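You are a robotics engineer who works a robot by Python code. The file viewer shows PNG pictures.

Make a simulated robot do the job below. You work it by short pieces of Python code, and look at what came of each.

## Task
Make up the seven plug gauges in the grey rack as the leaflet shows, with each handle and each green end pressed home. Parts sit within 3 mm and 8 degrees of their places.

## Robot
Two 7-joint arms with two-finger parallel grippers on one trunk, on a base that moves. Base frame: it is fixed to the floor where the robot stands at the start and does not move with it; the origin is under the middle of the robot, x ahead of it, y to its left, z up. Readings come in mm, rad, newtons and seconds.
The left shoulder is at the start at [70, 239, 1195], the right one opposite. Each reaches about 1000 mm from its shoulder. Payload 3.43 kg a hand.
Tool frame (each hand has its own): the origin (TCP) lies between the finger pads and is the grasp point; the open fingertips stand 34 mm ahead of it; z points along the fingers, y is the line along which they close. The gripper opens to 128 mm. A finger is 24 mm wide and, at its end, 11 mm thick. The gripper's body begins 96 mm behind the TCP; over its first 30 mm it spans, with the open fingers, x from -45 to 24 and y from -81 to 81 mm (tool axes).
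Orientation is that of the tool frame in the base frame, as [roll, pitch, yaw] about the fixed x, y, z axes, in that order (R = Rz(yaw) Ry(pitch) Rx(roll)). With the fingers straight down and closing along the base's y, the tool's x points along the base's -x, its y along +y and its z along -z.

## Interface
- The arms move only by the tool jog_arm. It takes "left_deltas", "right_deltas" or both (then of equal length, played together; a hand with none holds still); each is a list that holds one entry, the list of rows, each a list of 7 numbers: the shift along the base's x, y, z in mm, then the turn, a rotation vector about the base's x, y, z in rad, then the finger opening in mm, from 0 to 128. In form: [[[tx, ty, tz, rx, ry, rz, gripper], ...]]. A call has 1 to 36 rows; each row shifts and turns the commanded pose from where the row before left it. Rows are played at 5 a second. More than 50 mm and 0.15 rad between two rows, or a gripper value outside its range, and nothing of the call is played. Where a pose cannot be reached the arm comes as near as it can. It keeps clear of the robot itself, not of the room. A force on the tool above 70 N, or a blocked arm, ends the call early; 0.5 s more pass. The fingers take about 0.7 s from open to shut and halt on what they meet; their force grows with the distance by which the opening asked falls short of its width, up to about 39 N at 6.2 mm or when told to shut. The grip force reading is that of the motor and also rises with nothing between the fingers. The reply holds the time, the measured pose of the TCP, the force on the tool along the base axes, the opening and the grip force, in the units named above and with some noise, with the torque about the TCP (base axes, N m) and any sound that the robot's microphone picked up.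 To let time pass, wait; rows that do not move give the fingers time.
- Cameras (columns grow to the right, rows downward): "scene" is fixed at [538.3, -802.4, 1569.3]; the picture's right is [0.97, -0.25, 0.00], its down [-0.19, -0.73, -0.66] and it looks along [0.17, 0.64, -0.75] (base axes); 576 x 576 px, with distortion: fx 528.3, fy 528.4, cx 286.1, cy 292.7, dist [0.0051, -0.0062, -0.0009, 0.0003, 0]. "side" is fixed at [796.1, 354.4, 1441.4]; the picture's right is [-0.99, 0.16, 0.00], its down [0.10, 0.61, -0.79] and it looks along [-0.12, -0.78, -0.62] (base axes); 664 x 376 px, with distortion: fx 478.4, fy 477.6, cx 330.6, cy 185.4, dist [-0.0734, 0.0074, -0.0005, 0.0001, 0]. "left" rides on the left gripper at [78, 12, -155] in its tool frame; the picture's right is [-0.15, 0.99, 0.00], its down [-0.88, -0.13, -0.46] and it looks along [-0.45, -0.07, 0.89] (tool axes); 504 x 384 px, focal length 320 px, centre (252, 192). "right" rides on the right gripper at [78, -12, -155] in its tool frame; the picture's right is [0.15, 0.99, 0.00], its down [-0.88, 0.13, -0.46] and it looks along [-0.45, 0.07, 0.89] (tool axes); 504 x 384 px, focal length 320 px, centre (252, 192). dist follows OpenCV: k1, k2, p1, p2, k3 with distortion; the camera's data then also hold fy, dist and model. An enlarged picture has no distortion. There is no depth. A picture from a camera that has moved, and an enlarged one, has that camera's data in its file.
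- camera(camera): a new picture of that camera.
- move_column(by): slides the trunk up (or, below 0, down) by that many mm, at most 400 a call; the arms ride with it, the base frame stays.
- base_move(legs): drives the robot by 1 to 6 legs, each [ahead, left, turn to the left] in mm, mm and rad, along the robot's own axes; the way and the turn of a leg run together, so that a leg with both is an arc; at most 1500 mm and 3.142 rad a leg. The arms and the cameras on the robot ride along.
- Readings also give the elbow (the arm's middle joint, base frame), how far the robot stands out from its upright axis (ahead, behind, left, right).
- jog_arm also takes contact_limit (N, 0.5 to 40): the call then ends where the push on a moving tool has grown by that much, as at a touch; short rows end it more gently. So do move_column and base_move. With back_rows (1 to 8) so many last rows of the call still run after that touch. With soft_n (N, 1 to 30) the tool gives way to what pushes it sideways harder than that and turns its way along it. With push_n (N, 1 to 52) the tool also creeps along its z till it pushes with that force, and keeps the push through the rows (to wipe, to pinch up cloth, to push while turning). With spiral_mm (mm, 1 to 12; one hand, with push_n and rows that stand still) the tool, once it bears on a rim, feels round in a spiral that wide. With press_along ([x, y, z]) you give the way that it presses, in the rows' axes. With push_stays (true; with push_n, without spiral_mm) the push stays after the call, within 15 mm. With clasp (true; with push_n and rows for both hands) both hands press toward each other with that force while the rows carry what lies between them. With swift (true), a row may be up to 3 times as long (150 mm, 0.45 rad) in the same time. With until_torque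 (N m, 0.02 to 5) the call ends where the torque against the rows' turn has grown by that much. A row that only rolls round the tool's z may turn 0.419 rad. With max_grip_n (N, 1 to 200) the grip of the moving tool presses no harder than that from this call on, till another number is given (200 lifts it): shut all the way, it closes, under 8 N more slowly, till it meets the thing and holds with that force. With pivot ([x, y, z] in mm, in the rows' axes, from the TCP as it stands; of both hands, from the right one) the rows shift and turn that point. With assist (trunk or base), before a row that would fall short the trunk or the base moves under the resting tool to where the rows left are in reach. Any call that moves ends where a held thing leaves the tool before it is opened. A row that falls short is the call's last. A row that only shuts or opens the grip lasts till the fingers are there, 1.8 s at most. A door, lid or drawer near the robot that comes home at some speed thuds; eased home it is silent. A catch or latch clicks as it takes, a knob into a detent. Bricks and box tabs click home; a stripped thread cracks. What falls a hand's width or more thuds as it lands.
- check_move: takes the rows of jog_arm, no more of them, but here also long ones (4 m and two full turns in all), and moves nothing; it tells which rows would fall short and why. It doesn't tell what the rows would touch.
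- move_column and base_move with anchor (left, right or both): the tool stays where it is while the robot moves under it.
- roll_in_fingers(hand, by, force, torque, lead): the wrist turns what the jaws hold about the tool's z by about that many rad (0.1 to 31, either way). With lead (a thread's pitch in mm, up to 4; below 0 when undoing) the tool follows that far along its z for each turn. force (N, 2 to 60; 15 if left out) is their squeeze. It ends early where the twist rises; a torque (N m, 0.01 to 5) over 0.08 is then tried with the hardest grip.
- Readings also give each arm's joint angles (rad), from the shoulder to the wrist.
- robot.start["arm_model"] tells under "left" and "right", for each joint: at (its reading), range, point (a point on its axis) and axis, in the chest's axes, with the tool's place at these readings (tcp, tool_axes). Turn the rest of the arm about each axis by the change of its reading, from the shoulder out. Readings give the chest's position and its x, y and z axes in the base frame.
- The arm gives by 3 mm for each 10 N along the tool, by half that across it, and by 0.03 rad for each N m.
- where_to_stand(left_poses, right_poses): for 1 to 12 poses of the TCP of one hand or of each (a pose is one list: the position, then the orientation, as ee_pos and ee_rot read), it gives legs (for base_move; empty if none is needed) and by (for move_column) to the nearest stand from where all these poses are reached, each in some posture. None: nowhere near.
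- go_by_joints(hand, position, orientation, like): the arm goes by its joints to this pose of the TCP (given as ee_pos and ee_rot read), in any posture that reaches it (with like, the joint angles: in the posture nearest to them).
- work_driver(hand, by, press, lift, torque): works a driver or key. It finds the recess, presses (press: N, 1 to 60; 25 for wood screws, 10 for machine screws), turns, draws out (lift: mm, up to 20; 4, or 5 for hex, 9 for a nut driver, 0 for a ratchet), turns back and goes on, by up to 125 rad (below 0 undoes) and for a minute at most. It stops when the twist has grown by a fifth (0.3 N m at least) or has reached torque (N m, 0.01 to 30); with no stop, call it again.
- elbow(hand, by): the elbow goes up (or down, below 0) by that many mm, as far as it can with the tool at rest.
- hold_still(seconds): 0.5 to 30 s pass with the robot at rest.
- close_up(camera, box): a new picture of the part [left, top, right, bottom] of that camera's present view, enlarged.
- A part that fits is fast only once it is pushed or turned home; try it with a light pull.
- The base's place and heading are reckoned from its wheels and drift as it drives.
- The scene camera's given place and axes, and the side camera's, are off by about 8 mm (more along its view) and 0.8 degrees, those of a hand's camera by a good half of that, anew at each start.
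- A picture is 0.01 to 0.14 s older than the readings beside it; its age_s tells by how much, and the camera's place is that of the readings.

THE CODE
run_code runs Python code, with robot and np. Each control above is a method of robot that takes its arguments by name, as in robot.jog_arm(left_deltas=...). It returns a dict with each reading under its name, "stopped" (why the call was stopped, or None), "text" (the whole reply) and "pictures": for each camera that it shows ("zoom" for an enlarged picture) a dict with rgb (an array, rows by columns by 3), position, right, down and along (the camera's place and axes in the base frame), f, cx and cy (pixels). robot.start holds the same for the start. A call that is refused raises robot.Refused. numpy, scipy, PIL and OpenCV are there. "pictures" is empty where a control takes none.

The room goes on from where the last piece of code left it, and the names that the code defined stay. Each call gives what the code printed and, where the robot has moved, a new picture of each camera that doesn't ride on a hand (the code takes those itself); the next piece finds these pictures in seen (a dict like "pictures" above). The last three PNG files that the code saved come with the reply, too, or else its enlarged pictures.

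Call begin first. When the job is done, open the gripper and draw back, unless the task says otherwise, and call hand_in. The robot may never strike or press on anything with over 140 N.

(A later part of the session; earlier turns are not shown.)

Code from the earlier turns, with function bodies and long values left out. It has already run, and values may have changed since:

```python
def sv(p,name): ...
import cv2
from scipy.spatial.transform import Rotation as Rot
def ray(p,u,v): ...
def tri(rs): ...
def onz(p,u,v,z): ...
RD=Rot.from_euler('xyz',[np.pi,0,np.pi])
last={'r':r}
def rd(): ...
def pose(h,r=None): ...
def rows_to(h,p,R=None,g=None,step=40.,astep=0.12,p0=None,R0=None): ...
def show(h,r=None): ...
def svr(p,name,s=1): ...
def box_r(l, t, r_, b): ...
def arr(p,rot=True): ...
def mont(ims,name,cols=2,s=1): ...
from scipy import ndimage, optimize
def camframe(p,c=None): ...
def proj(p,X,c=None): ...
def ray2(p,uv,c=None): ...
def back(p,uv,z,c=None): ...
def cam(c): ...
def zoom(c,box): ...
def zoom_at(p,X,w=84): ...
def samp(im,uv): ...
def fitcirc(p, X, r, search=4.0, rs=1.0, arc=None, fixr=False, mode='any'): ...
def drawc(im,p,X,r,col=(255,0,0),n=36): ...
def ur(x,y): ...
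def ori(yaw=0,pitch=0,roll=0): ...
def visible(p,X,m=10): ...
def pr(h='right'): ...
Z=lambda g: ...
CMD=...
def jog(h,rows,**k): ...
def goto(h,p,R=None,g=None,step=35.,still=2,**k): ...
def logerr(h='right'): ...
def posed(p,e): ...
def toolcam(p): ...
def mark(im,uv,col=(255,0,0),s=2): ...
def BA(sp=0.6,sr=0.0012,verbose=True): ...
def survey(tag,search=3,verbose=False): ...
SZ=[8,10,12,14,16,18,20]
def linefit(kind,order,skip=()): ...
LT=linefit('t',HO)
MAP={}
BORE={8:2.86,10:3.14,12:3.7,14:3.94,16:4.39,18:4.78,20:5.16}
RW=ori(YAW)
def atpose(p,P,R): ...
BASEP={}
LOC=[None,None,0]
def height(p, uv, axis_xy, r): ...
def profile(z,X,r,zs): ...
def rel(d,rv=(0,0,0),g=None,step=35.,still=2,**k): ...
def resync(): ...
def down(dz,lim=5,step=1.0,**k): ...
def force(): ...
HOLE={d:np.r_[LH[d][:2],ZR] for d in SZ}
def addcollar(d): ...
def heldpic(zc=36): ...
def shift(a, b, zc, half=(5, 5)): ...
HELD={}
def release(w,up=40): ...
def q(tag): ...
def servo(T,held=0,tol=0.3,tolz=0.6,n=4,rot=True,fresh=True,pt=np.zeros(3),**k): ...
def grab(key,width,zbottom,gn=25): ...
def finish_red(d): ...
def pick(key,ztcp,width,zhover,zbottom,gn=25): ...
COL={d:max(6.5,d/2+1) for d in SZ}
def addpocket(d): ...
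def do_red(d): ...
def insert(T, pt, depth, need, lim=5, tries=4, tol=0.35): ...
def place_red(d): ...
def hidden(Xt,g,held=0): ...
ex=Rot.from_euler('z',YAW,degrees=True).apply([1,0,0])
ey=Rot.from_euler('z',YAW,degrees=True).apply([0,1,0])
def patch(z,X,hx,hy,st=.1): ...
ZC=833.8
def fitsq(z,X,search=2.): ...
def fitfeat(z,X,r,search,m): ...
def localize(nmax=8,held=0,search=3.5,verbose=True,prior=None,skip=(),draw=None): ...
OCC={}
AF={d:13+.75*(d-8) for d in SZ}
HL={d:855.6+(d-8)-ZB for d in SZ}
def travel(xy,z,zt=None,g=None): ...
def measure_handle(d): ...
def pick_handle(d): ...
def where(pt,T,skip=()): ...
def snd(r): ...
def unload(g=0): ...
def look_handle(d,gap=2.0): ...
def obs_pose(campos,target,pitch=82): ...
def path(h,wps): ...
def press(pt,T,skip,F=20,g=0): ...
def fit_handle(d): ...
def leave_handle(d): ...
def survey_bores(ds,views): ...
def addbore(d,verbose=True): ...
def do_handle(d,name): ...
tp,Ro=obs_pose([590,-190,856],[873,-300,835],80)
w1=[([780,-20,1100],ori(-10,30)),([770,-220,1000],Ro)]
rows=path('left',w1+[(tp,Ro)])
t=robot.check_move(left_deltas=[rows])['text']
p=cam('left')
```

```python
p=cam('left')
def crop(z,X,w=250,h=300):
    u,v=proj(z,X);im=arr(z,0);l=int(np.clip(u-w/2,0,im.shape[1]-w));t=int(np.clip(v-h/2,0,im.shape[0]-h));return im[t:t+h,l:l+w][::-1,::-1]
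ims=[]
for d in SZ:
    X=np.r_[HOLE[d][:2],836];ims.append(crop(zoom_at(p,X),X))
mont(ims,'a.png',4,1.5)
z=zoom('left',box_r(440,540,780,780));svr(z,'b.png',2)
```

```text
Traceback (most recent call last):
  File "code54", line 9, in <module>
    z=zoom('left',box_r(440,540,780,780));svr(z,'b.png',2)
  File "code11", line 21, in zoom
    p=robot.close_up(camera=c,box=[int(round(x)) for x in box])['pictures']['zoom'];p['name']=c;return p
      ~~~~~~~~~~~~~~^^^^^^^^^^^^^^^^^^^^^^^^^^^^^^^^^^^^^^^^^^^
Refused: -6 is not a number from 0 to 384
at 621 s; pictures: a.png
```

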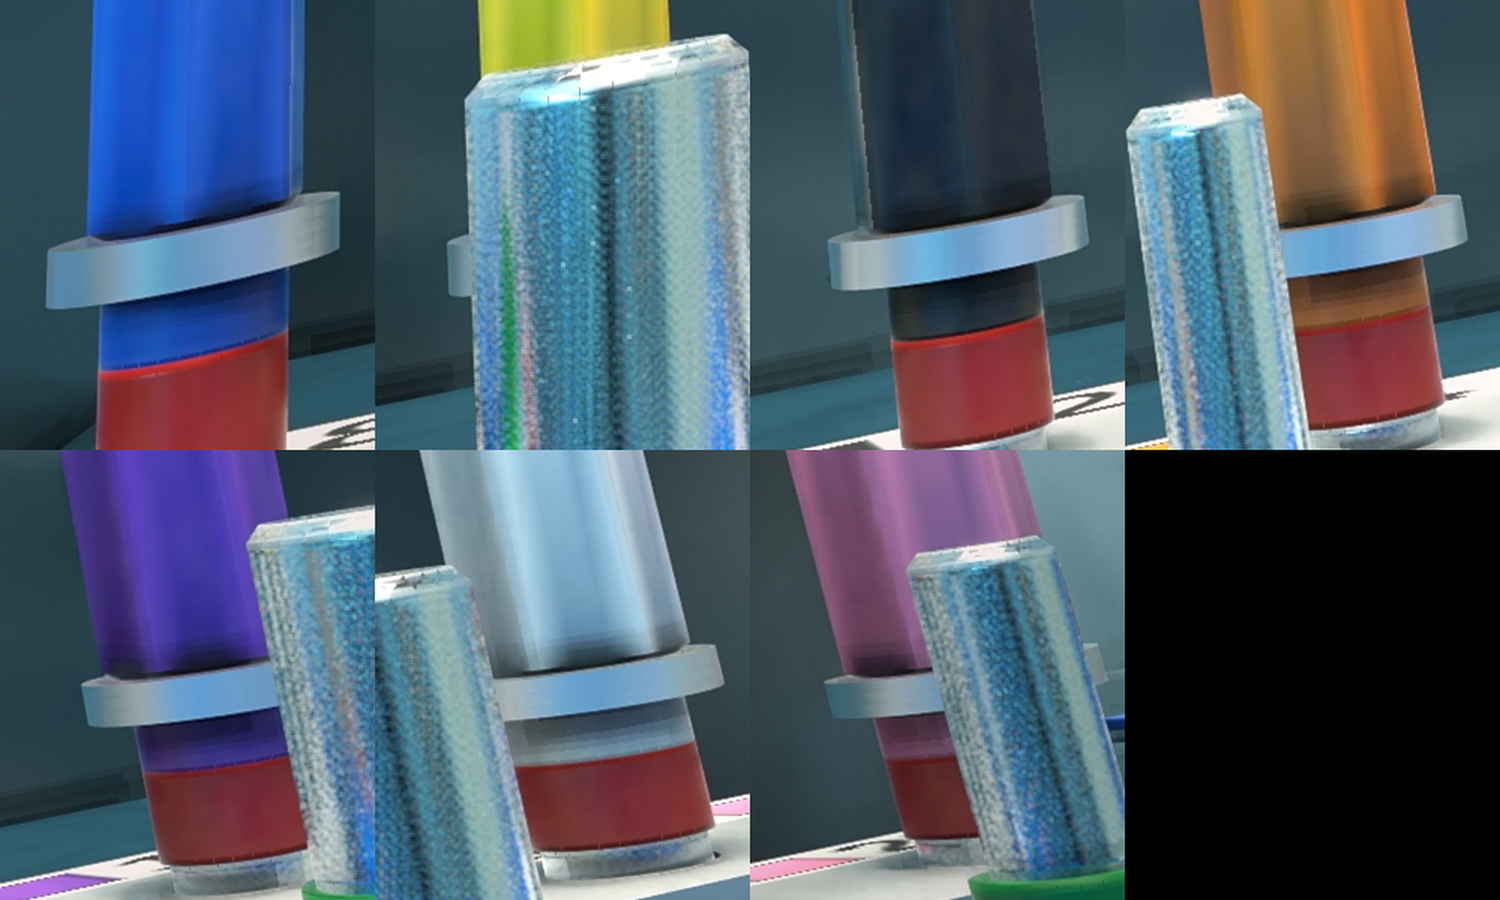

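```python
z=zoom('left',box_r(440,520,760,764));svr(z,'b.png',1.5)
jog('left',path('left',[([770,-220,1000],Ro),([780,-20,1100],ori(-10,30)),([600,120,1150],RD)]));show('left')
ZT=1000
old={d:MAP[('b',d)][0].copy() for d in SZ}
SB={d:[] for d in SZ};PG={d:[] for d in SZ}
for xy in ([835,-185],[830,-260],[825,-340],[820,-430]):
    travel(xy,985,zt=985,g=128);P,R=localize(nmax=16);p=atpose(BASEP['right'],P,R)
    for d in SZ:
        X=old[d]
        if visible(p,X,10):
            z=atpose(zoom_at(p,X),P,R);o=fitcirc(z,X,BORE[d],search=1.5,rs=.2,mode='dark')
            if o[3]>.6:SB[d].append((ray2(z,proj(z,o[0])),o))
for d in SZ:
    if len(SB[d])>1:
        X,e=tri([s[0] for s in SB[d]]);print(d,'tri',X-np.r_[HOLE[d][:2],ZC+HL[d]],np.round(e,2),end=' ')
    print(d,'old',(old[d]-HOLE[d])[:2],'flat',[np.round(s[1][0]-HOLE[d],2)[:2].tolist() for s in SB[d]])
svr(cam('right'),'a.png',1.5)
```

```text
left pos [ 600.8  118.5 1150.5] rot [-3.14, 0.003, 3.137] F [0.9 1.  0.6] M [ 0.   -0.01 -0.02] open 128.0 gf 0.0
loc b10 b8 L12 g18 / 6 P [ 833.56 -186.15  986.72] tilt [ 3.   3.4 -4.4] offcmd [-0.44 -1.15  2.92] res 0.5
loc b12 b10 b14 L14 g8 g14 g18 b18 / 9 P [ 827.88 -261.41  985.71] tilt [ 2.7  2.6 -6.3] offcmd [-1.12 -1.41  1.91] res 0.4
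loc b16 b14 b18 b12 g16 L18 g20 g8 g14 b8 g18 / 12 P [ 822.37 -341.48  984.45] tilt [ 2.2  3.9 -6.6] offcmd [-1.63 -1.48  0.65] res 1.0
loc b18 b20 b16 g20 g12 g10 g16 g8 b10 / 9 P [ 817.87 -430.22  985.25] tilt [ 3.1  6.3 -6.6] offcmd [-1.13 -0.22  1.45] res 0.9
8 tri [-0.63  0.02  1.94] [0.01 0.01] 8 old [-0.51  0.03] flat [[-0.53, 0.05], [-0.48, 0.2]]
10 tri [-0.04 -0.52  1.87] [0.03 0.04 0.01] 10 old [ 0.03 -0.49] flat [[0.08, -0.55], [0.02, -0.45], [0.06, -0.38]]
12 tri [-0.6  -0.05  1.75] [0.07 0.01 0.06] 12 old [-0.63 -0.04] flat [[-0.64, -0.05], [-0.56, -0.04], [-0.5, -0.01]]
14 tri [ 0.1  -0.49  1.93] [0.01 0.01] 14 old [ 0.26 -0.52] flat [[0.2, -0.53], [0.22, -0.46]]
16 tri [-0.58  0.21  1.73] [0.15 0.08 0.08] 16 old [-0.64  0.16] flat [[-0.4, 0.15], [-0.65, 0.18], [-0.65, 0.25]]
18 old [0.33 0.15] flat [[0.35, 0.25]]
20 old [ 0.52 -0.05] flat [[0.37, -0.07]]
at 637 s; pictures: scene, side, b.png, a.png
```

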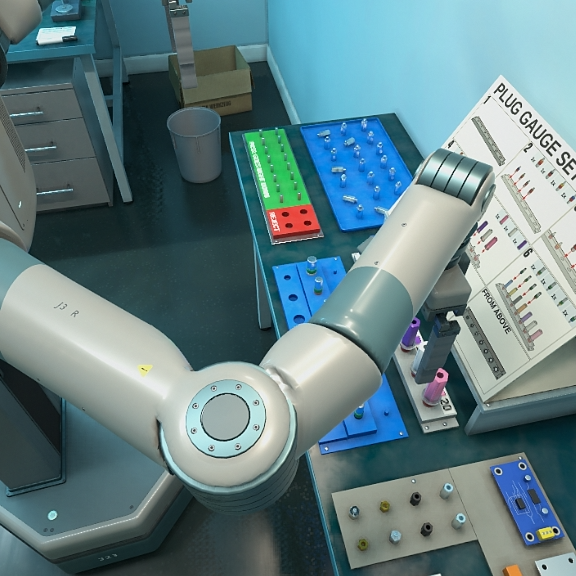

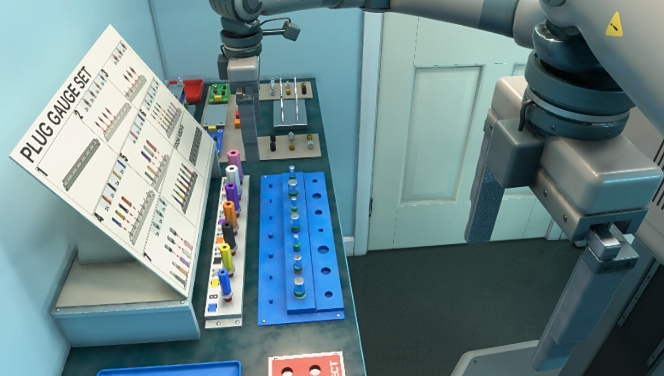

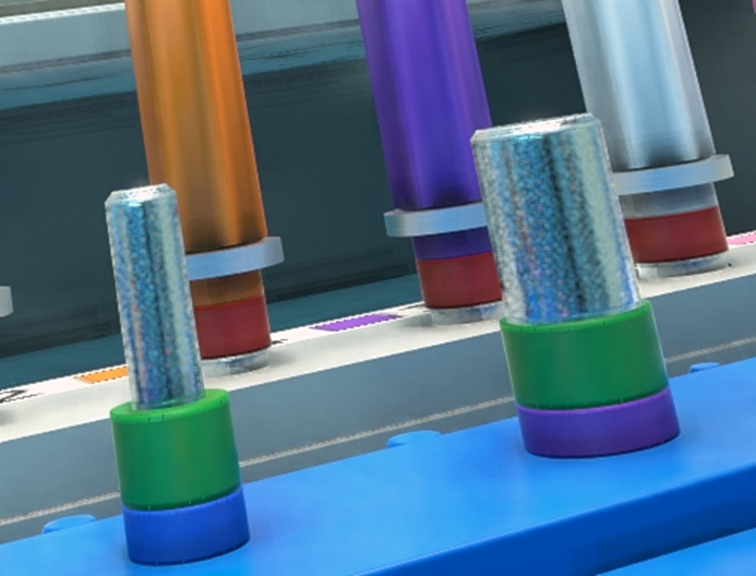

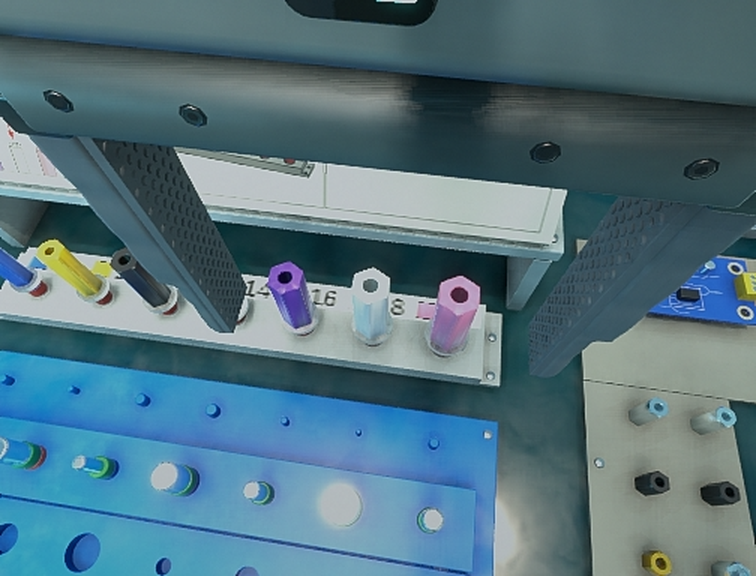

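```python
for d in SZ:
    MAP[('b',d)][0]=np.mean([s[1][0] for s in SB[d]]+[old[d]],0)
OFF=np.array([-.5,-.8,1.5])
ZG=806.8
def pick_green(d):
    OCC.pop(('g',d));pick(('g',d),857.5,max(13,d+2),897,ZG,gn=200)
def measure_green(d):
    pt=HELD['pt'];out=[];ims=[]
    for zc,r_,arc in((pt[2]-(854.2-ZG),d/2-.8,None),(pt[2]-18.,COL[d],(-55,55))):
        z=heldpic(zc);o=fitcirc(z,[pt[0],pt[1],zc],r_,search=1.0,rs=.2,arc=arc,fixr=arc is not None)
        out.append(o);ims.append(drawc(arr(z,0).copy(),z,*o[:2])[::-1,::-1])
    print('held top',out[0][0],np.round(out[0][1:],2),'band',out[1][0],np.round(out[1][1:],2))
    return out,ims
d=8
pick_green(d)
B=MAP[('b',d)][0]+[0,0,.6]
travel(B,B[2]+28+HELD['pt'][2]);P,R=localize(held=1)
o,ims=measure_green(d)
z=atpose(zoom_at(atpose(BASEP['right'],P,R),B),P,R);ob=fitcirc(z,MAP[('b',d)][0],BORE[d],search=1.5,rs=.2,mode='dark');print(ob[0]-MAP[('b',d)][0],ob[1:])
mont(ims+[arr(z)],'a.png',3)
```

```text
loc p20 p16 p8 g14 g16 p12 p14 / 8 P [ 758.01 -256.58  897.23] tilt [-0.2  0.1 -8. ] offcmd [-1.74 -0.58  1.73] res 0.7
right pos [ 759.  -256.7  856.9] rot [3.141, -0.001, 3.083] F [-0.8  0.9 -0.3] M [0.03 0.01 0.02] open 25.1 gf 0.1
servo 1 err [0.11 0.48 0.11] tilt [-0.3 -1.   1.1] nf 8
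right pos [ 757.5 -255.9  856. ] rot [3.141, -0.001, 3.084] F [ 0.7 -0.1  0.2] M [-0.01 -0.01 -0.01] open 11.6 gf 39.4
loc p20 p16 g14 p8 g16 p12 p14 g18 / 8 P [ 759.53 -256.09  857.43] tilt [-0.1  3.4  1. ] offcmd [-0.25 -0.11  0.52] res 1.7
in hand [ 0.06 -0.7  50.63]
loc b8 L10 b10 L12 b12 b14 / 6 P [ 881.19 -160.26  966.04] tilt [-0.3 -0.3  1.6] offcmd [-1.66 -1.03  2.41] res 0.9
held top [-0.46 -0.04  3.23] [2.96 0.06 0.77] band [ 0.37 -0.04 32.63] [6.5  0.04 0.94]
[-0.06 -0.07  0.  ] (2.769827328110235, 0.0156643367846252, 0.9666666666666667)
at 653 s; pictures: scene, side, a.png
```

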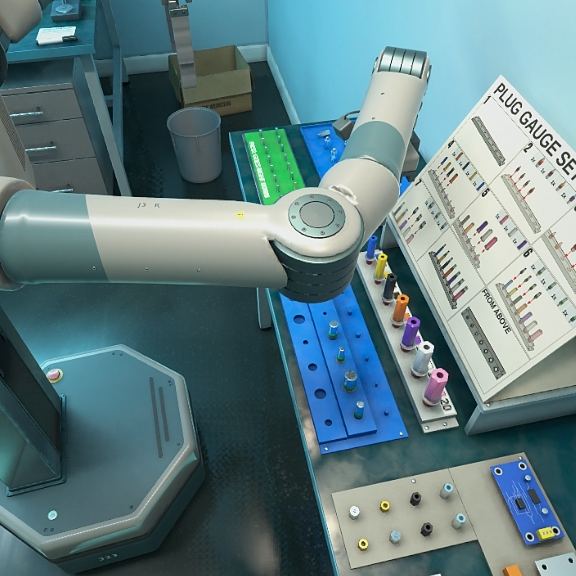

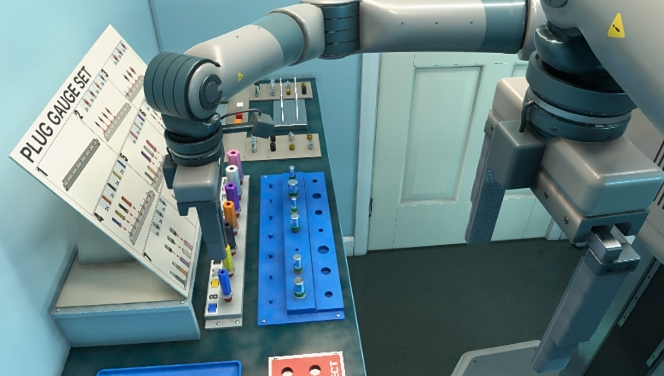

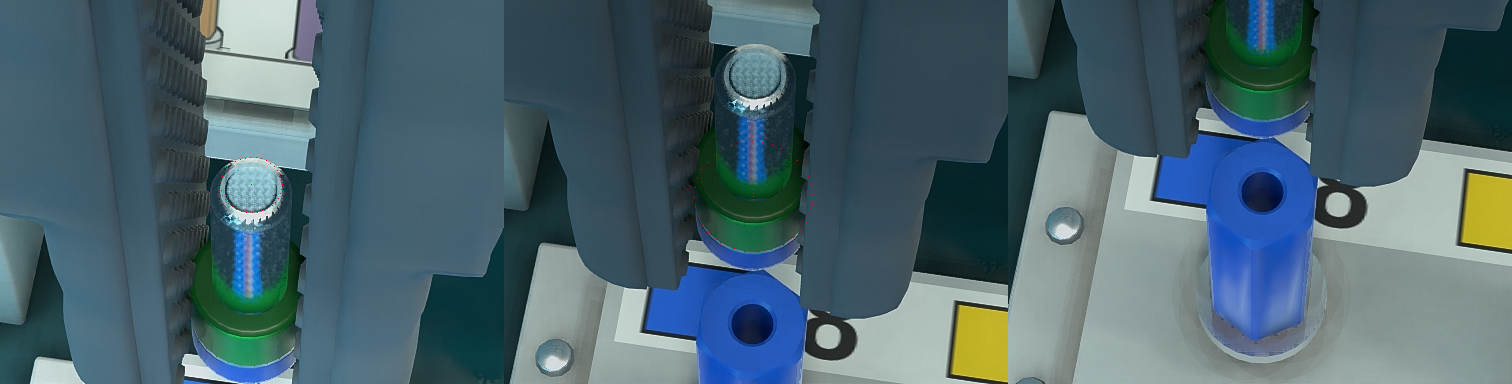

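```python
def seat_green(d):
    pt=HELD['pt'];B=MAP[('b',d)][0]+[0,0,.6];SK=[('b',d),('L',d)]
    P,R,_=LOC;rv=(RW*R.inv()).as_rotvec();rv=np.where(np.abs(rv)>0.005,rv*.5,0)
    rel(B+[0,0,6]-P-(Rot.from_rotvec(rv)*R).apply(pt),rv,step=10)
    heard=[]
    for i in range(3):
        assert servo(B+[0,0,3],held=1,pt=pt,tol=.45,tolz=1.0,rot=False,n=7,skip=SK)
        r=down(20,6);heard+=snd(r);e=where(pt,B,SK)
        if e[2]<-8:break
        rel([0,0,2])
    assert e[2]<-8
    e,h2=press(pt,B,SK);heard+=h2
    print('HEARD',heard)
    return e,heard
GT={d:ZC+1.85+HL[d]+.5+34.3 for d in SZ}
def leave_green(d):
    unload();release(max(13,d+2),up=45);B=MAP.pop(('b',d))[0];OCC[('H',d)]=(np.r_[B[:2],GT[d]],AF[d]*.55)
    P,R=localize();X=np.r_[B[:2],GT[d]];z=atpose(zoom_at(atpose(BASEP['right'],P,R),X-[0,0,8]),P,R)
    o=fitcirc(z,X,d/2-.8,search=2.5,rs=.25);print('green top',d,o[0]-X,np.round(o[1:],2))
    if o[3]>.72 and LOC[2]>=3: MAP[('g2',d)]=[o[0],o[1],'any']
    return z
HELD['pt'][0]=0.15
e,heard=seat_green(8)
ims=[arr(heldpic(30))]
if heard and e[2]<-11.5: ims.append(arr(leave_green(8)))
ims.append(arr(zoom('side',[172,230,283,293]),0)[:,80:584])
mont(ims,'a.png',3)
```

```text
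servo 4 err [-0.2   0.18 -0.01] tilt [ 0.5 -0.   2.1] nf 4
STOPPED stopped in row 14 (right hand): the force on the tool changed by as much as was asked; the commanded pose now lies on the row's line, as far along as the tool got
right pos [ 882.5 -158.5  929. ] rot [3.141, -0.003, 3.084] F [-0.1  0.2  0.5] M [ 0.   -0.03  0.01] open 11.6 gf 39.4
at [ 0.74  0.89 -6.22] nf 4 tilt [1.  0.7 3.1]
servo 1 err [ 0.36  0.02 -0.03] tilt [0.6 0.4 2.1] nf 4
STOPPED stopped in row 15 (right hand): the force on the tool changed by as much as was asked; the commanded pose now lies on the row's line, as far along as the tool got
right pos [ 883.  -159.3  930.8] rot [3.141, -0.001, 3.084] F [-0.2  0.5  0.4] M [ 0.01 -0.05  0.02] open 11.6 gf 38.8
at [ 0.57 -0.2  -6.18] nf 4 tilt [ 0.5 -0.4  2.6]
servo 1 err [ 0.04 -0.16  0.05] tilt [0.  0.1 2.9] nf 4
STOPPED stopped in row 16 (right hand): the force on the tool changed by as much as was asked; the commanded pose now lies on the row's line, as far along as the tool got
right pos [ 882.6 -160.4  930.1] rot [3.141, -0.001, 3.084] F [ 0.3  0.4 -0.2] M [0.03 0.   0.  ] open 11.6 gf 39.7
at [ 0.53 -0.27 -6.35] nf 4 tilt [1.1 0.3 2.5]
Traceback (most recent call last):
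  File "code57", line 24, in <module>
    e,heard=seat_green(8)
            ~~~~~~~~~~^^^
  File "code57", line 12, in seat_green
    assert e[2]<-8
           ^^^^^^^
AssertionError
at 671 s; pictures: scene, side, 2299_zoom.png, 2300_zoom.png, 2301_zoom.png
```

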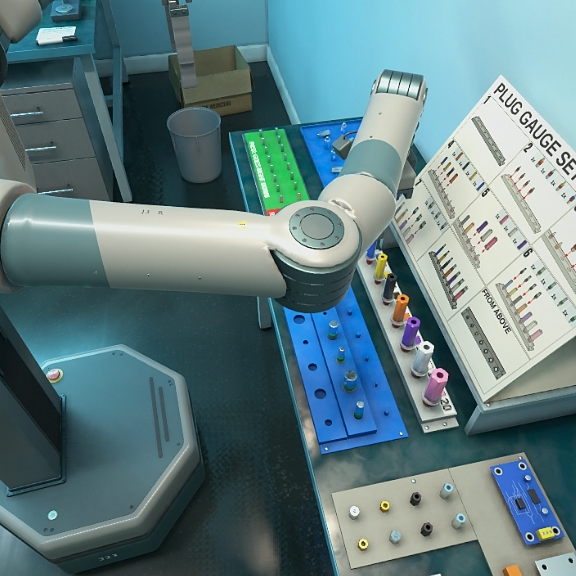

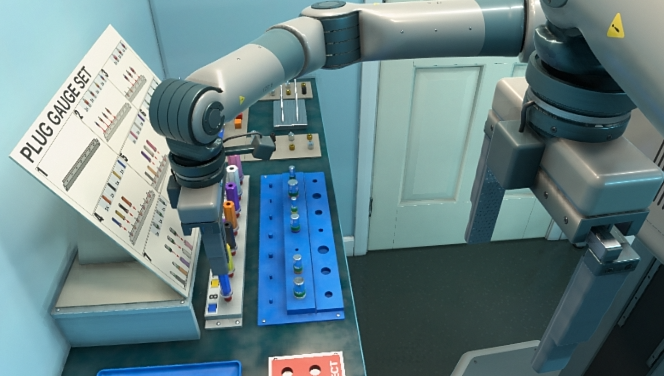

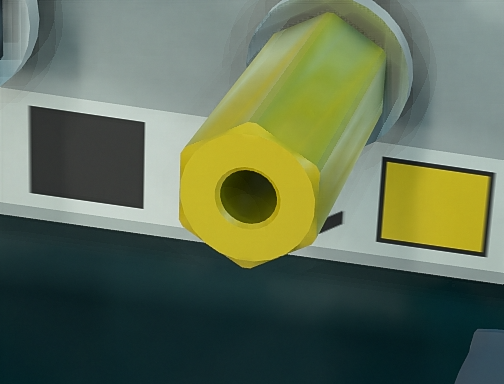

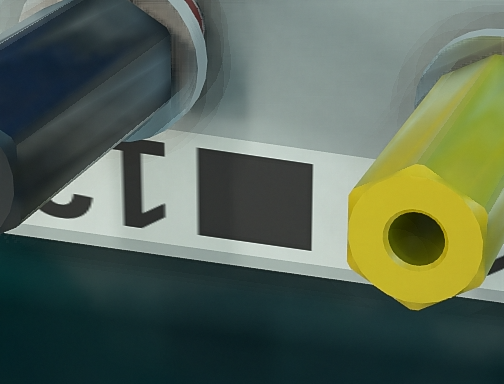

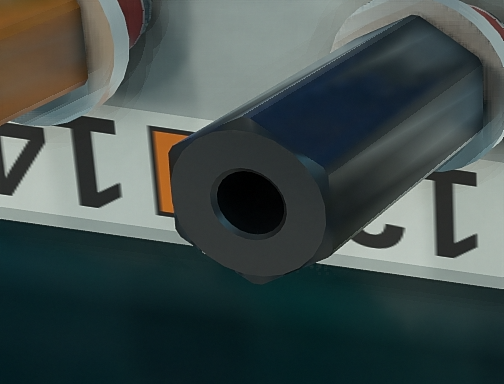

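```python
pt=HELD['pt'];B=MAP[('b',8)][0]+[0,0,.6];SK=[('b',8),('L',8)]
a0=heldpic(30);b0=zoom('side',[172,230,283,293])
for i in range(10):
    r=jog('right',[[0,0,-.7,0,0,0,0]]*2+[Z(0)]*4)
    f=np.array(r['right_mean force']);print(i,'F',f,'M',r['right_moment'],snd(r),end=' ');e=where(pt,B,SK)
    if f[2]>24 or r['stopped']:break
a1=heldpic(30);b1=zoom('side',[172,230,283,293])
mont([arr(a0),arr(b0,0),arr(a1),arr(b1,0)],'a.png',2,1.1)
```

```text
0 F [ 0.03  0.14 -0.77] M [0.01, -0.02, -0.03] [] at [ 0.04 -0.87 -5.79] nf 4 tilt [ 0.7 -0.4  3.2]
1 F [0.12 0.08 2.36] M [-0.01, 0.03, -0.01] [] at [ 0.18 -0.4  -6.38] nf 4 tilt [ 1.  -0.8  3.2]
2 F [0.06 0.14 6.47] M [0.0, 0.01, -0.01] [] at [ 0.31  0.33 -6.34] nf 4 tilt [ 1.7 -1.9  3.2]
3 F [0.3  0.46 7.74] M [0.01, 0.01, 0.01] [] at [ 0.49 -0.47 -6.94] nf 4 tilt [ 1.6 -2.4  2.9]
4 F [-0.02 -0.22  8.82] M [-0.02, -0.01, 0.03] [] at [ 0.72  0.12 -7.1 ] nf 4 tilt [ 1.3 -2.4  2.5]
5 F [ 0.02 -0.14 10.41] M [-0.06, 0.04, -0.01] [] at [ 1.07  0.34 -7.81] nf 4 tilt [ 1.3 -2.6  2.5]
6 F [ 0.46 -0.58  7.73] M [-0.03, -0.01, -0.01] ['heard: snap'] at [  1.07   0.04 -10.47] nf 4 tilt [ 1.4 -2.   3.2]
7 F [0.02 0.09 7.71] M [-0.05, 0.01, 0.01] [] at [  1.18   0.18 -11.37] nf 4 tilt [ 0.8 -2.2  3. ]
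8 F [-0.09 -0.02  8.97] M [0.0, 0.02, 0.04] [] at [  0.98  -0.49 -11.57] nf 4 tilt [ 1.5 -2.2  3.7]
9 F [-0.11 -0.21 12.8 ] M [-0.04, 0.01, 0.01] [] at [  0.48   0.21 -11.6 ] nf 4 tilt [ 0.5 -3.7  2.8]
at 684 s; pictures: scene, side, a.png
```

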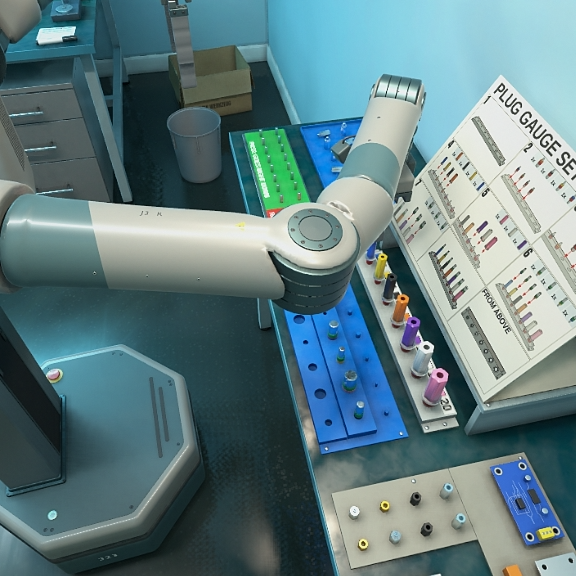

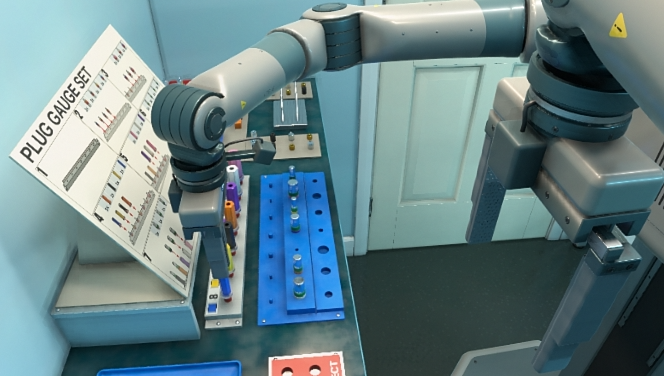

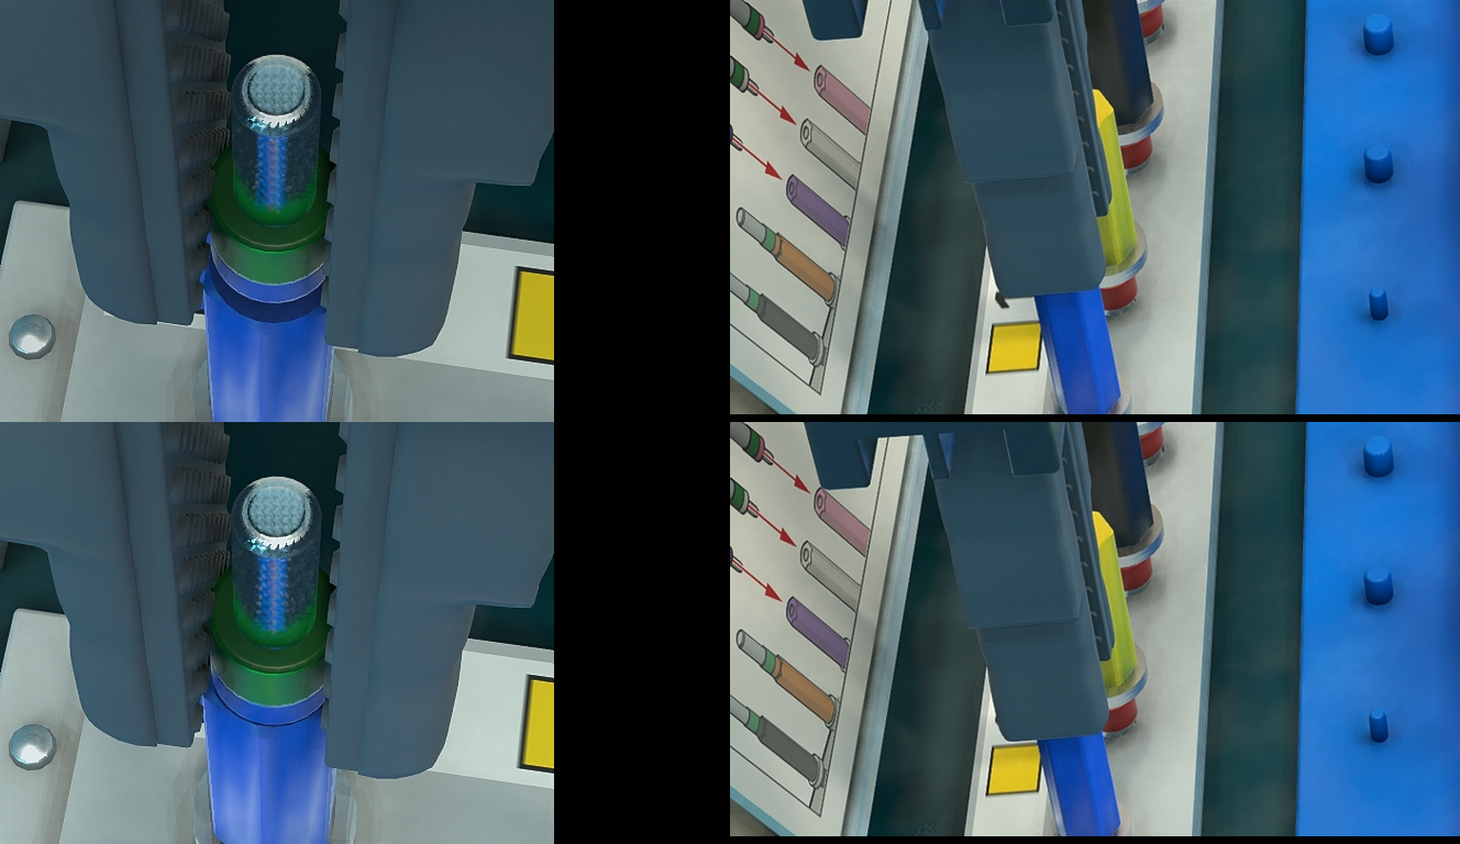

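```python
e,h=press(pt,B,SK,F=23)
ims=[arr(heldpic(30))]
ims.append(arr(leave_green(8)))
ims.append(arr(zoom('side',[172,230,283,293]),0)[:,80:584])
mont(ims,'a.png',3)
```

```text
pressed [ 0.22 -0.18 21.9 ] [] at [  1.21   0.88 -12.22] nf 4 tilt [ 1.8 -5.9  2.5]
unloaded [ 0.37 -0.11 -0.1 ]
loc L10 b10 L12 b12 b14 / 5 P [ 882.58 -160.14  970.11] tilt [-0.6  0.9  2.7] offcmd [-0.02  0.26 -0.3 ] res 1.2
green top 8 [ 1.35 -0.28  0.  ] [3.04 0.07 0.61]
at 699 s; pictures: scene, side, a.png
```

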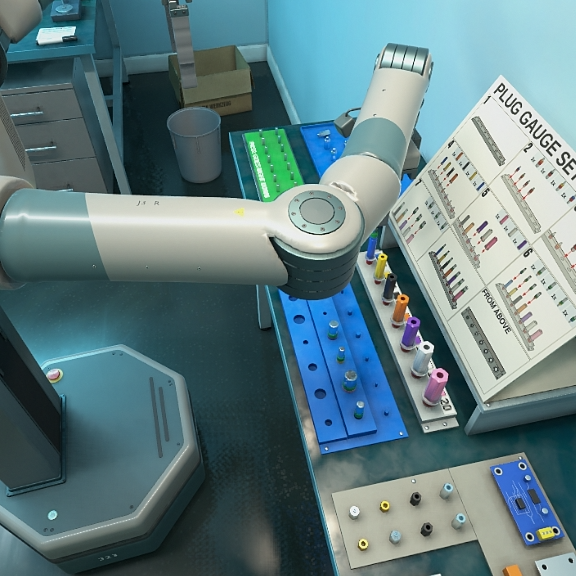

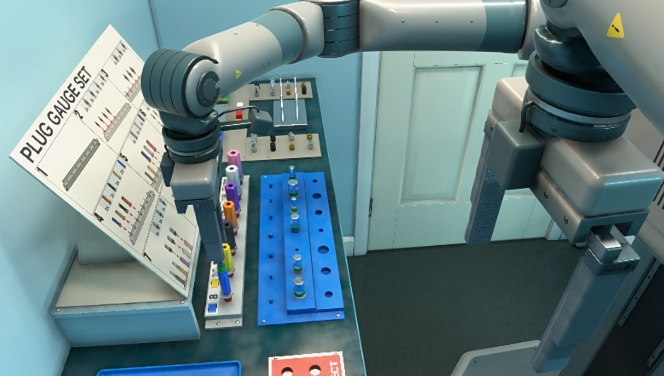

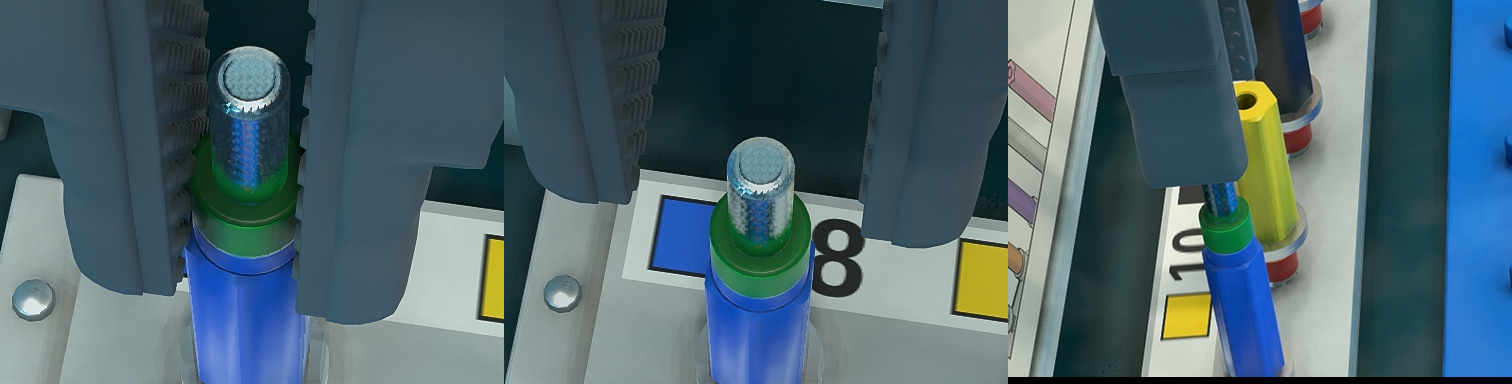

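```python
TM={}
def nrm(T):
    T=np.log(ndimage.gaussian_filter(T.sum(-1),1.0)+30);return (T-ndimage.gaussian_filter(T,15)).astype(np.float32)
def fittm(z,X,search):
    T=TM[tuple(np.round(X,3))];m=int(round(search/.1))+1
    I=nrm(patch(z,X,6+m*.1,6+m*.1));M=cv2.matchTemplate(I,T,cv2.TM_CCOEFF_NORMED);i,j=np.unravel_index(M.argmax(),M.shape)
    if not(0<i<M.shape[0]-1 and 0<j<M.shape[1]-1):return X,4.,9,0
    pk=lambda a,b,c:.5*(a-c)/(a-2*b+c)
    di=i+pk(*M[i-1:i+2,j])-(M.shape[0]-1)/2;dj=j+pk(*M[i,j-1:j+2])-(M.shape[1]-1)/2
    return X+ex*di*.1+ey*dj*.1,4.,.02,float(M.max())
def fitfeat(z,X,r,search,m):
    if m=='tm':return fittm(z,X,search)
    return fitsq(z,X,min(search,3)) if m=='sq' else fitcirc(z,X,r,search=search,rs=.15,mode=m)
def add_pegs():
    P,R,_=LOC;p=atpose(BASEP['right'],P,R)
    for k in [k for k in MAP if k[0]=='k']:del MAP[k]
    for d in SZ:
        X=np.r_[LT[d][:2],809.5]
        if abs(X[1]-P[1])<125 and proj(p,X)[1]>28:
            z=atpose(zoom_at(p,X),P,R);TM[tuple(np.round(X,3))]=nrm(patch(z,X,8,8))[20:-20,20:-20].copy();MAP[('k',d)]=[X,4.,'tm']
def drop_pegs():
    for k in [k for k in MAP if k[0]=='k']:del MAP[k]
def seat_green(d):
    pt=HELD['pt'];B=MAP[('b',d)][0]+[0,0,.6];SK=[('b',d),('L',d)]
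    P,R,_=LOC;rv=(RW*R.inv()).as_rotvec();rv=np.where(np.abs(rv)>0.005,rv*.5,0)
    rel(B+[0,0,6]-P-(Rot.from_rotvec(rv)*R).apply(pt),rv,step=10)
    heard=[]
    for i in range(3):
        assert servo(B+[0,0,3],held=1,pt=pt,tol=.45,tolz=1.0,rot=False,n=7,skip=SK)
        r=down(20,6);heard+=snd(r);e=where(pt,B,SK)
        if e[2]<-4.5:break
        rel([0,0,2])
    assert e[2]<-4.5
    e,h2=press(pt,B,SK,F=23);heard+=h2
    print('HEARD',heard)
    return e,heard
def press(pt,T,skip,F=20,g=0):
    heard=[];f=force()
    for i in range(16):
        if f[2]>F-2:break
        dz=min(3,max(1,(F-f[2])*.35));r=jog('right',[[0,0,-dz/4,0,0,0,g]]*4+[Z(g)]*4);f=np.array(r['right_mean force']);heard+=snd(r)
        if r['stopped'] or np.linalg.norm(f[:2])>8:break
    print('pressed',f,heard,end=' ');e=where(pt,T,skip);return e,heard
def do_green(d,name):
    drop_pegs();pick_green(d)
    B=MAP[('b',d)][0]+[0,0,.6]
    travel(B,B[2]+30+HELD['pt'][2]);P,R=localize(held=1);assert LOC[2]>=2
    o,ims=measure_green(d)
    if o[1][3]>.8 and abs(o[1][0][0]-.25-HELD['pt'][0])<.8: HELD['pt'][0]=(HELD['pt'][0]+o[1][0][0]-.25)/2
    add_pegs()
    e,heard=seat_green(d);ims=[ims[1],arr(heldpic(30))]
    ok=bool(heard) and e[2]<-10.5
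    if ok: ims.append(arr(leave_green(d)))
    mont(ims,name,3);assert ok
do_green(10,'a.png')
```

```text
loc p14 p18 g20 p8 g16 p10 p20 / 8 P [ 753.49 -361.3   895.74] tilt [-2.7  4.   1.9] offcmd [ 0.19 -1.65  0.24] res 1.0
right pos [ 751.7 -358.9  856.5] rot [-3.14, -0.007, 3.086] F [ 0.1  0.7 -0.3] M [ 0.    0.04 -0.03] open 24.8 gf 0.0
servo 2 err [ 0.47  0.23 -0.27] tilt [-3.2  2.5  1.7] nf 8
right pos [ 752.6 -360.6  855.7] rot [-3.14, -0.007, 3.086] F [ 0.3 -0.4  0.2] M [-0.04 -0.03  0.01] open 11.9 gf 38.5
loc p14 p8 p18 g20 p20 p10 g12 / 8 P [ 753.39 -360.32  857.07] tilt [-2.4  5.5  1.9] offcmd [ 0.81 -0.61  0.54] res 1.2
in hand [ 0.31 -0.03 50.27]
loc b10 L12 b12 L14 b14 b16 / 6 P [ 880.6  -213.25  967.79] tilt [-0.1  0.5  2.1] offcmd [ 0.48 -1.54  0.52] res 0.7
held top [ 0.69 -0.16  2.87] [4.11 0.07 0.84] band [ 0.73 -0.07 32.27] [6.5  0.07 0.96]
servo 3 err [-0.1  -0.33 -0.31] tilt [0.3 1.  2.1] nf 7
STOPPED stopped in row 14 (right hand): the force on the tool changed by as much as was asked; the commanded pose now lies on the row's line, as far along as the tool got
right pos [ 878.8 -212.4  931.2] rot [3.141, -0.006, 3.085] F [-0.7  0.1  0.5] M [ 0.02 -0.04  0.05] open 11.9 gf 38.9
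at [-0.21 -0.49 -5.96] nf 7 tilt [1.2 1.1 2.3]
pressed [-0.4  -0.04 21.33] ['heard: snap'] at [  0.79   1.46 -11.85] nf 7 tilt [ 1.9 -4.3  2.2]
HEARD ['heard: snap']
unloaded [-0.02  0.28 -0.12]
loc L12 b12 k10 k18 k14 L14 b14 b16 / 8 P [ 879.76 -213.33  971.94] tilt [1.  2.2 2.5] offcmd [ 0.96 -0.93  0.82] res 0.9
green top 10 [0.99 0.14 0.  ] [4.04 0.07 0.63]
at 745 s; pictures: scene, side, a.png
```

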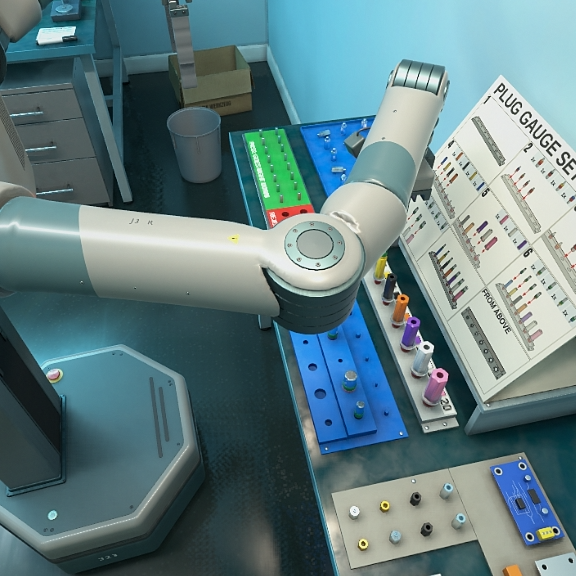

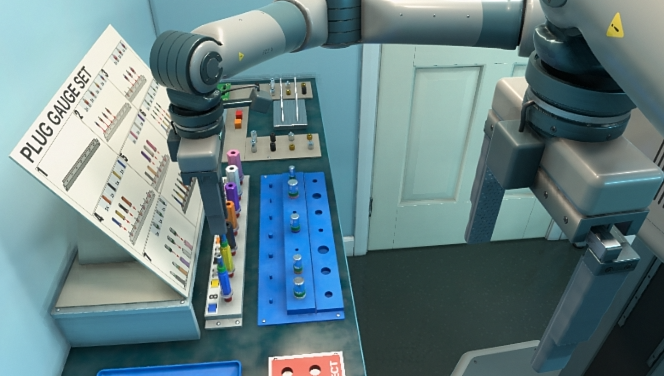

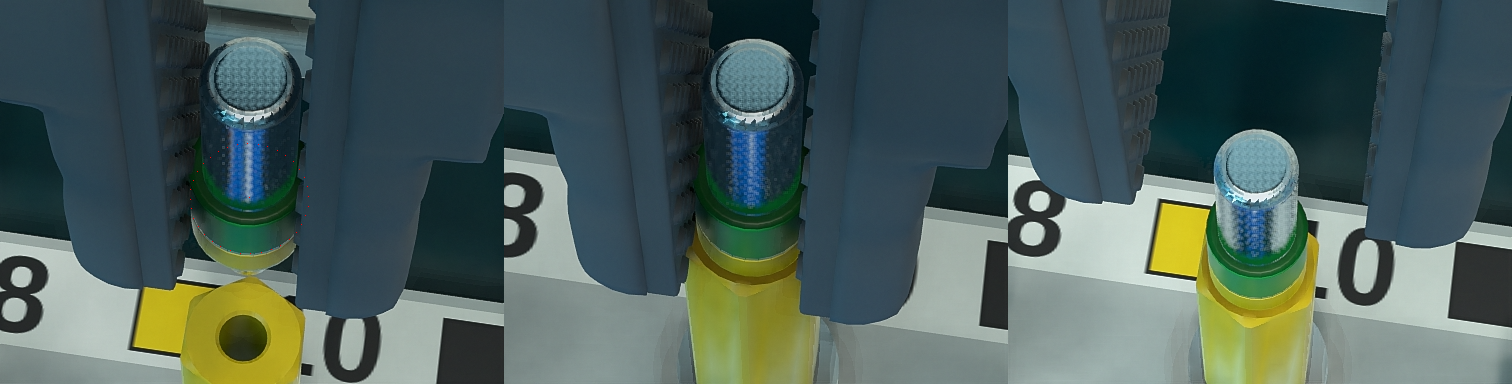

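```python
do_green(12,'a.png')
do_green(14,'b.png')
```

```text
loc g12 p10 p18 g20 p14 p8 / 7 P [ 746.96 -463.54  896.36] tilt [-0.4  0.5  1.7] offcmd [ 0.13 -0.23  0.86] res 4.0
right pos [ 745.7 -465.   856.5] rot [3.142, -0.007, 3.087] F [-0.4 -0.4  0.7] M [0.01 0.   0.  ] open 25.6 gf 0.1
servo 2 err [ 0.25  0.41 -0.2 ] tilt [-4.1  3.4  2. ] nf 5
right pos [ 745.5 -464.3  855. ] rot [3.142, -0.008, 3.087] F [ 1.3 -0.9 -1. ] M [-0.01  0.01 -0.01] open 12.6 gf 38.8
loc p10 p18 g20 p14 / 4 P [ 746.52 -463.98  857.15] tilt [-1.1  3.   2.1] offcmd [ 1.44 -0.77  0.3 ] res 1.5
in hand [ 0.03 -0.08 50.35]
loc L14 b14 L16 b16 b18 / 5 P [ 876.32 -263.17  969.65] tilt [-0.8 -0.2  2.8] offcmd [0.11 0.01 0.29] res 0.6
held top [-0.42 -0.05  2.95] [4.98 0.06 0.76] band [ 0.57 -0.07 32.35] [7.   0.02 0.94]
servo 2 err [ 0.22  0.18 -0.58] tilt [-0.5  1.1  2.8] nf 8
STOPPED stopped in row 14 (right hand): the force on the tool changed by as much as was asked; the commanded pose now lies on the row's line, as far along as the tool got
right pos [ 875.8 -261.4  933.3] rot [-3.138, -0.005, 3.086] F [-0.2 -0.9 -0.3] M [-0.01  0.01  0.  ] open 12.6 gf 39.5
at [ 0.08  2.06 -6.43] nf 7 tilt [-1.5  1.9  3.2]
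pressed [-0.15 -0.84 21.76] ['heard: snap'] at [  1.18   2.07 -12.34] nf 7 tilt [-0.1 -5.9  2.7]
HEARD ['heard: snap']
unloaded [ 0.08 -0.83  0.29]
loc L14 b14 k18 k10 k20 L16 b16 k14 / 8 P [ 875.42 -262.25  973.27] tilt [-1.9  1.7  3.2] offcmd [-0.38 -0.85 -0.6 ] res 0.7
green top 12 [ 1.49 -0.49  0.  ] [5.01 0.07 0.64]
loc p16 p20 p12 g18 p8 p14 / 8 P [ 763.19 -204.99  895.53] tilt [-2.6  2.9  2.3] offcmd [ 0.21 -0.83  0.03] res 0.8
right pos [ 761.9 -205.6  856.1] rot [-3.138, -0.004, 3.085] F [0.2 0.1 0. ] M [-0.02  0.   -0.04] open 27.8 gf 0.1
servo 2 err [-0.38  0.08  0.48] tilt [-1.6  0.4  2.3] nf 6
right pos [ 761.3 -205.3  857.1] rot [-3.138, -0.005, 3.086] F [ 0.  -0.4  0.7] M [-0.01 -0.01  0.  ] open 14.6 gf 38.8
loc p16 p20 p12 p8 / 6 P [ 762.13 -204.48  858.17] tilt [-2.   1.4  2.4] offcmd [-0.56 -0.8   0.94] res 0.6
in hand [-0.45 -0.35 51.37]
loc b14 L16 b16 L18 b18 b20 / 6 P [ 874.27 -317.53  971.62] tilt [-0.5  1.9  2.4] offcmd [ 0.54 -1.97 -0.75] res 0.8
held top [-0.27 -0.04  3.97] [6.13 0.04 0.89] band [-0.26 -0.07 33.37] [8.   0.03 0.96]
servo 2 err [-0.13  0.28 -0.64] tilt [-0.5  1.7  2.2] nf 8
STOPPED stopped in row 14 (right hand): the force on the tool changed by as much as was asked; the commanded pose now lies on the row's line, as far along as the tool got
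right pos [ 871.4 -314.8  936.9] rot [-3.14, -0.005, 3.085] F [0.  0.  0.3] M [-0.04  0.01  0.01] open 14.5 gf 38.9
at [-0.46  0.68 -6.44] nf 7 tilt [-1.1  2.6  2.5]
pressed [-1.21 -0.76 21.17] ['heard: snap'] at [  0.42   1.35 -12.01] nf 7 tilt [-1.4 -1.5  1.9]
HEARD ['heard: snap']
unloaded [-0.05  0.5   0.11]
loc L16 b16 k20 k18 k12 L18 b18 k10 / 8 P [ 872.69 -316.39  978.18] tilt [0.9 3.6 2.1] offcmd [ 1.29 -1.59  1.09] res 0.6
green top 14 [0.3 0.6 0. ] [6.52 0.08 0.67]
at 834 s; pictures: scene, side, a.png, b.png
```

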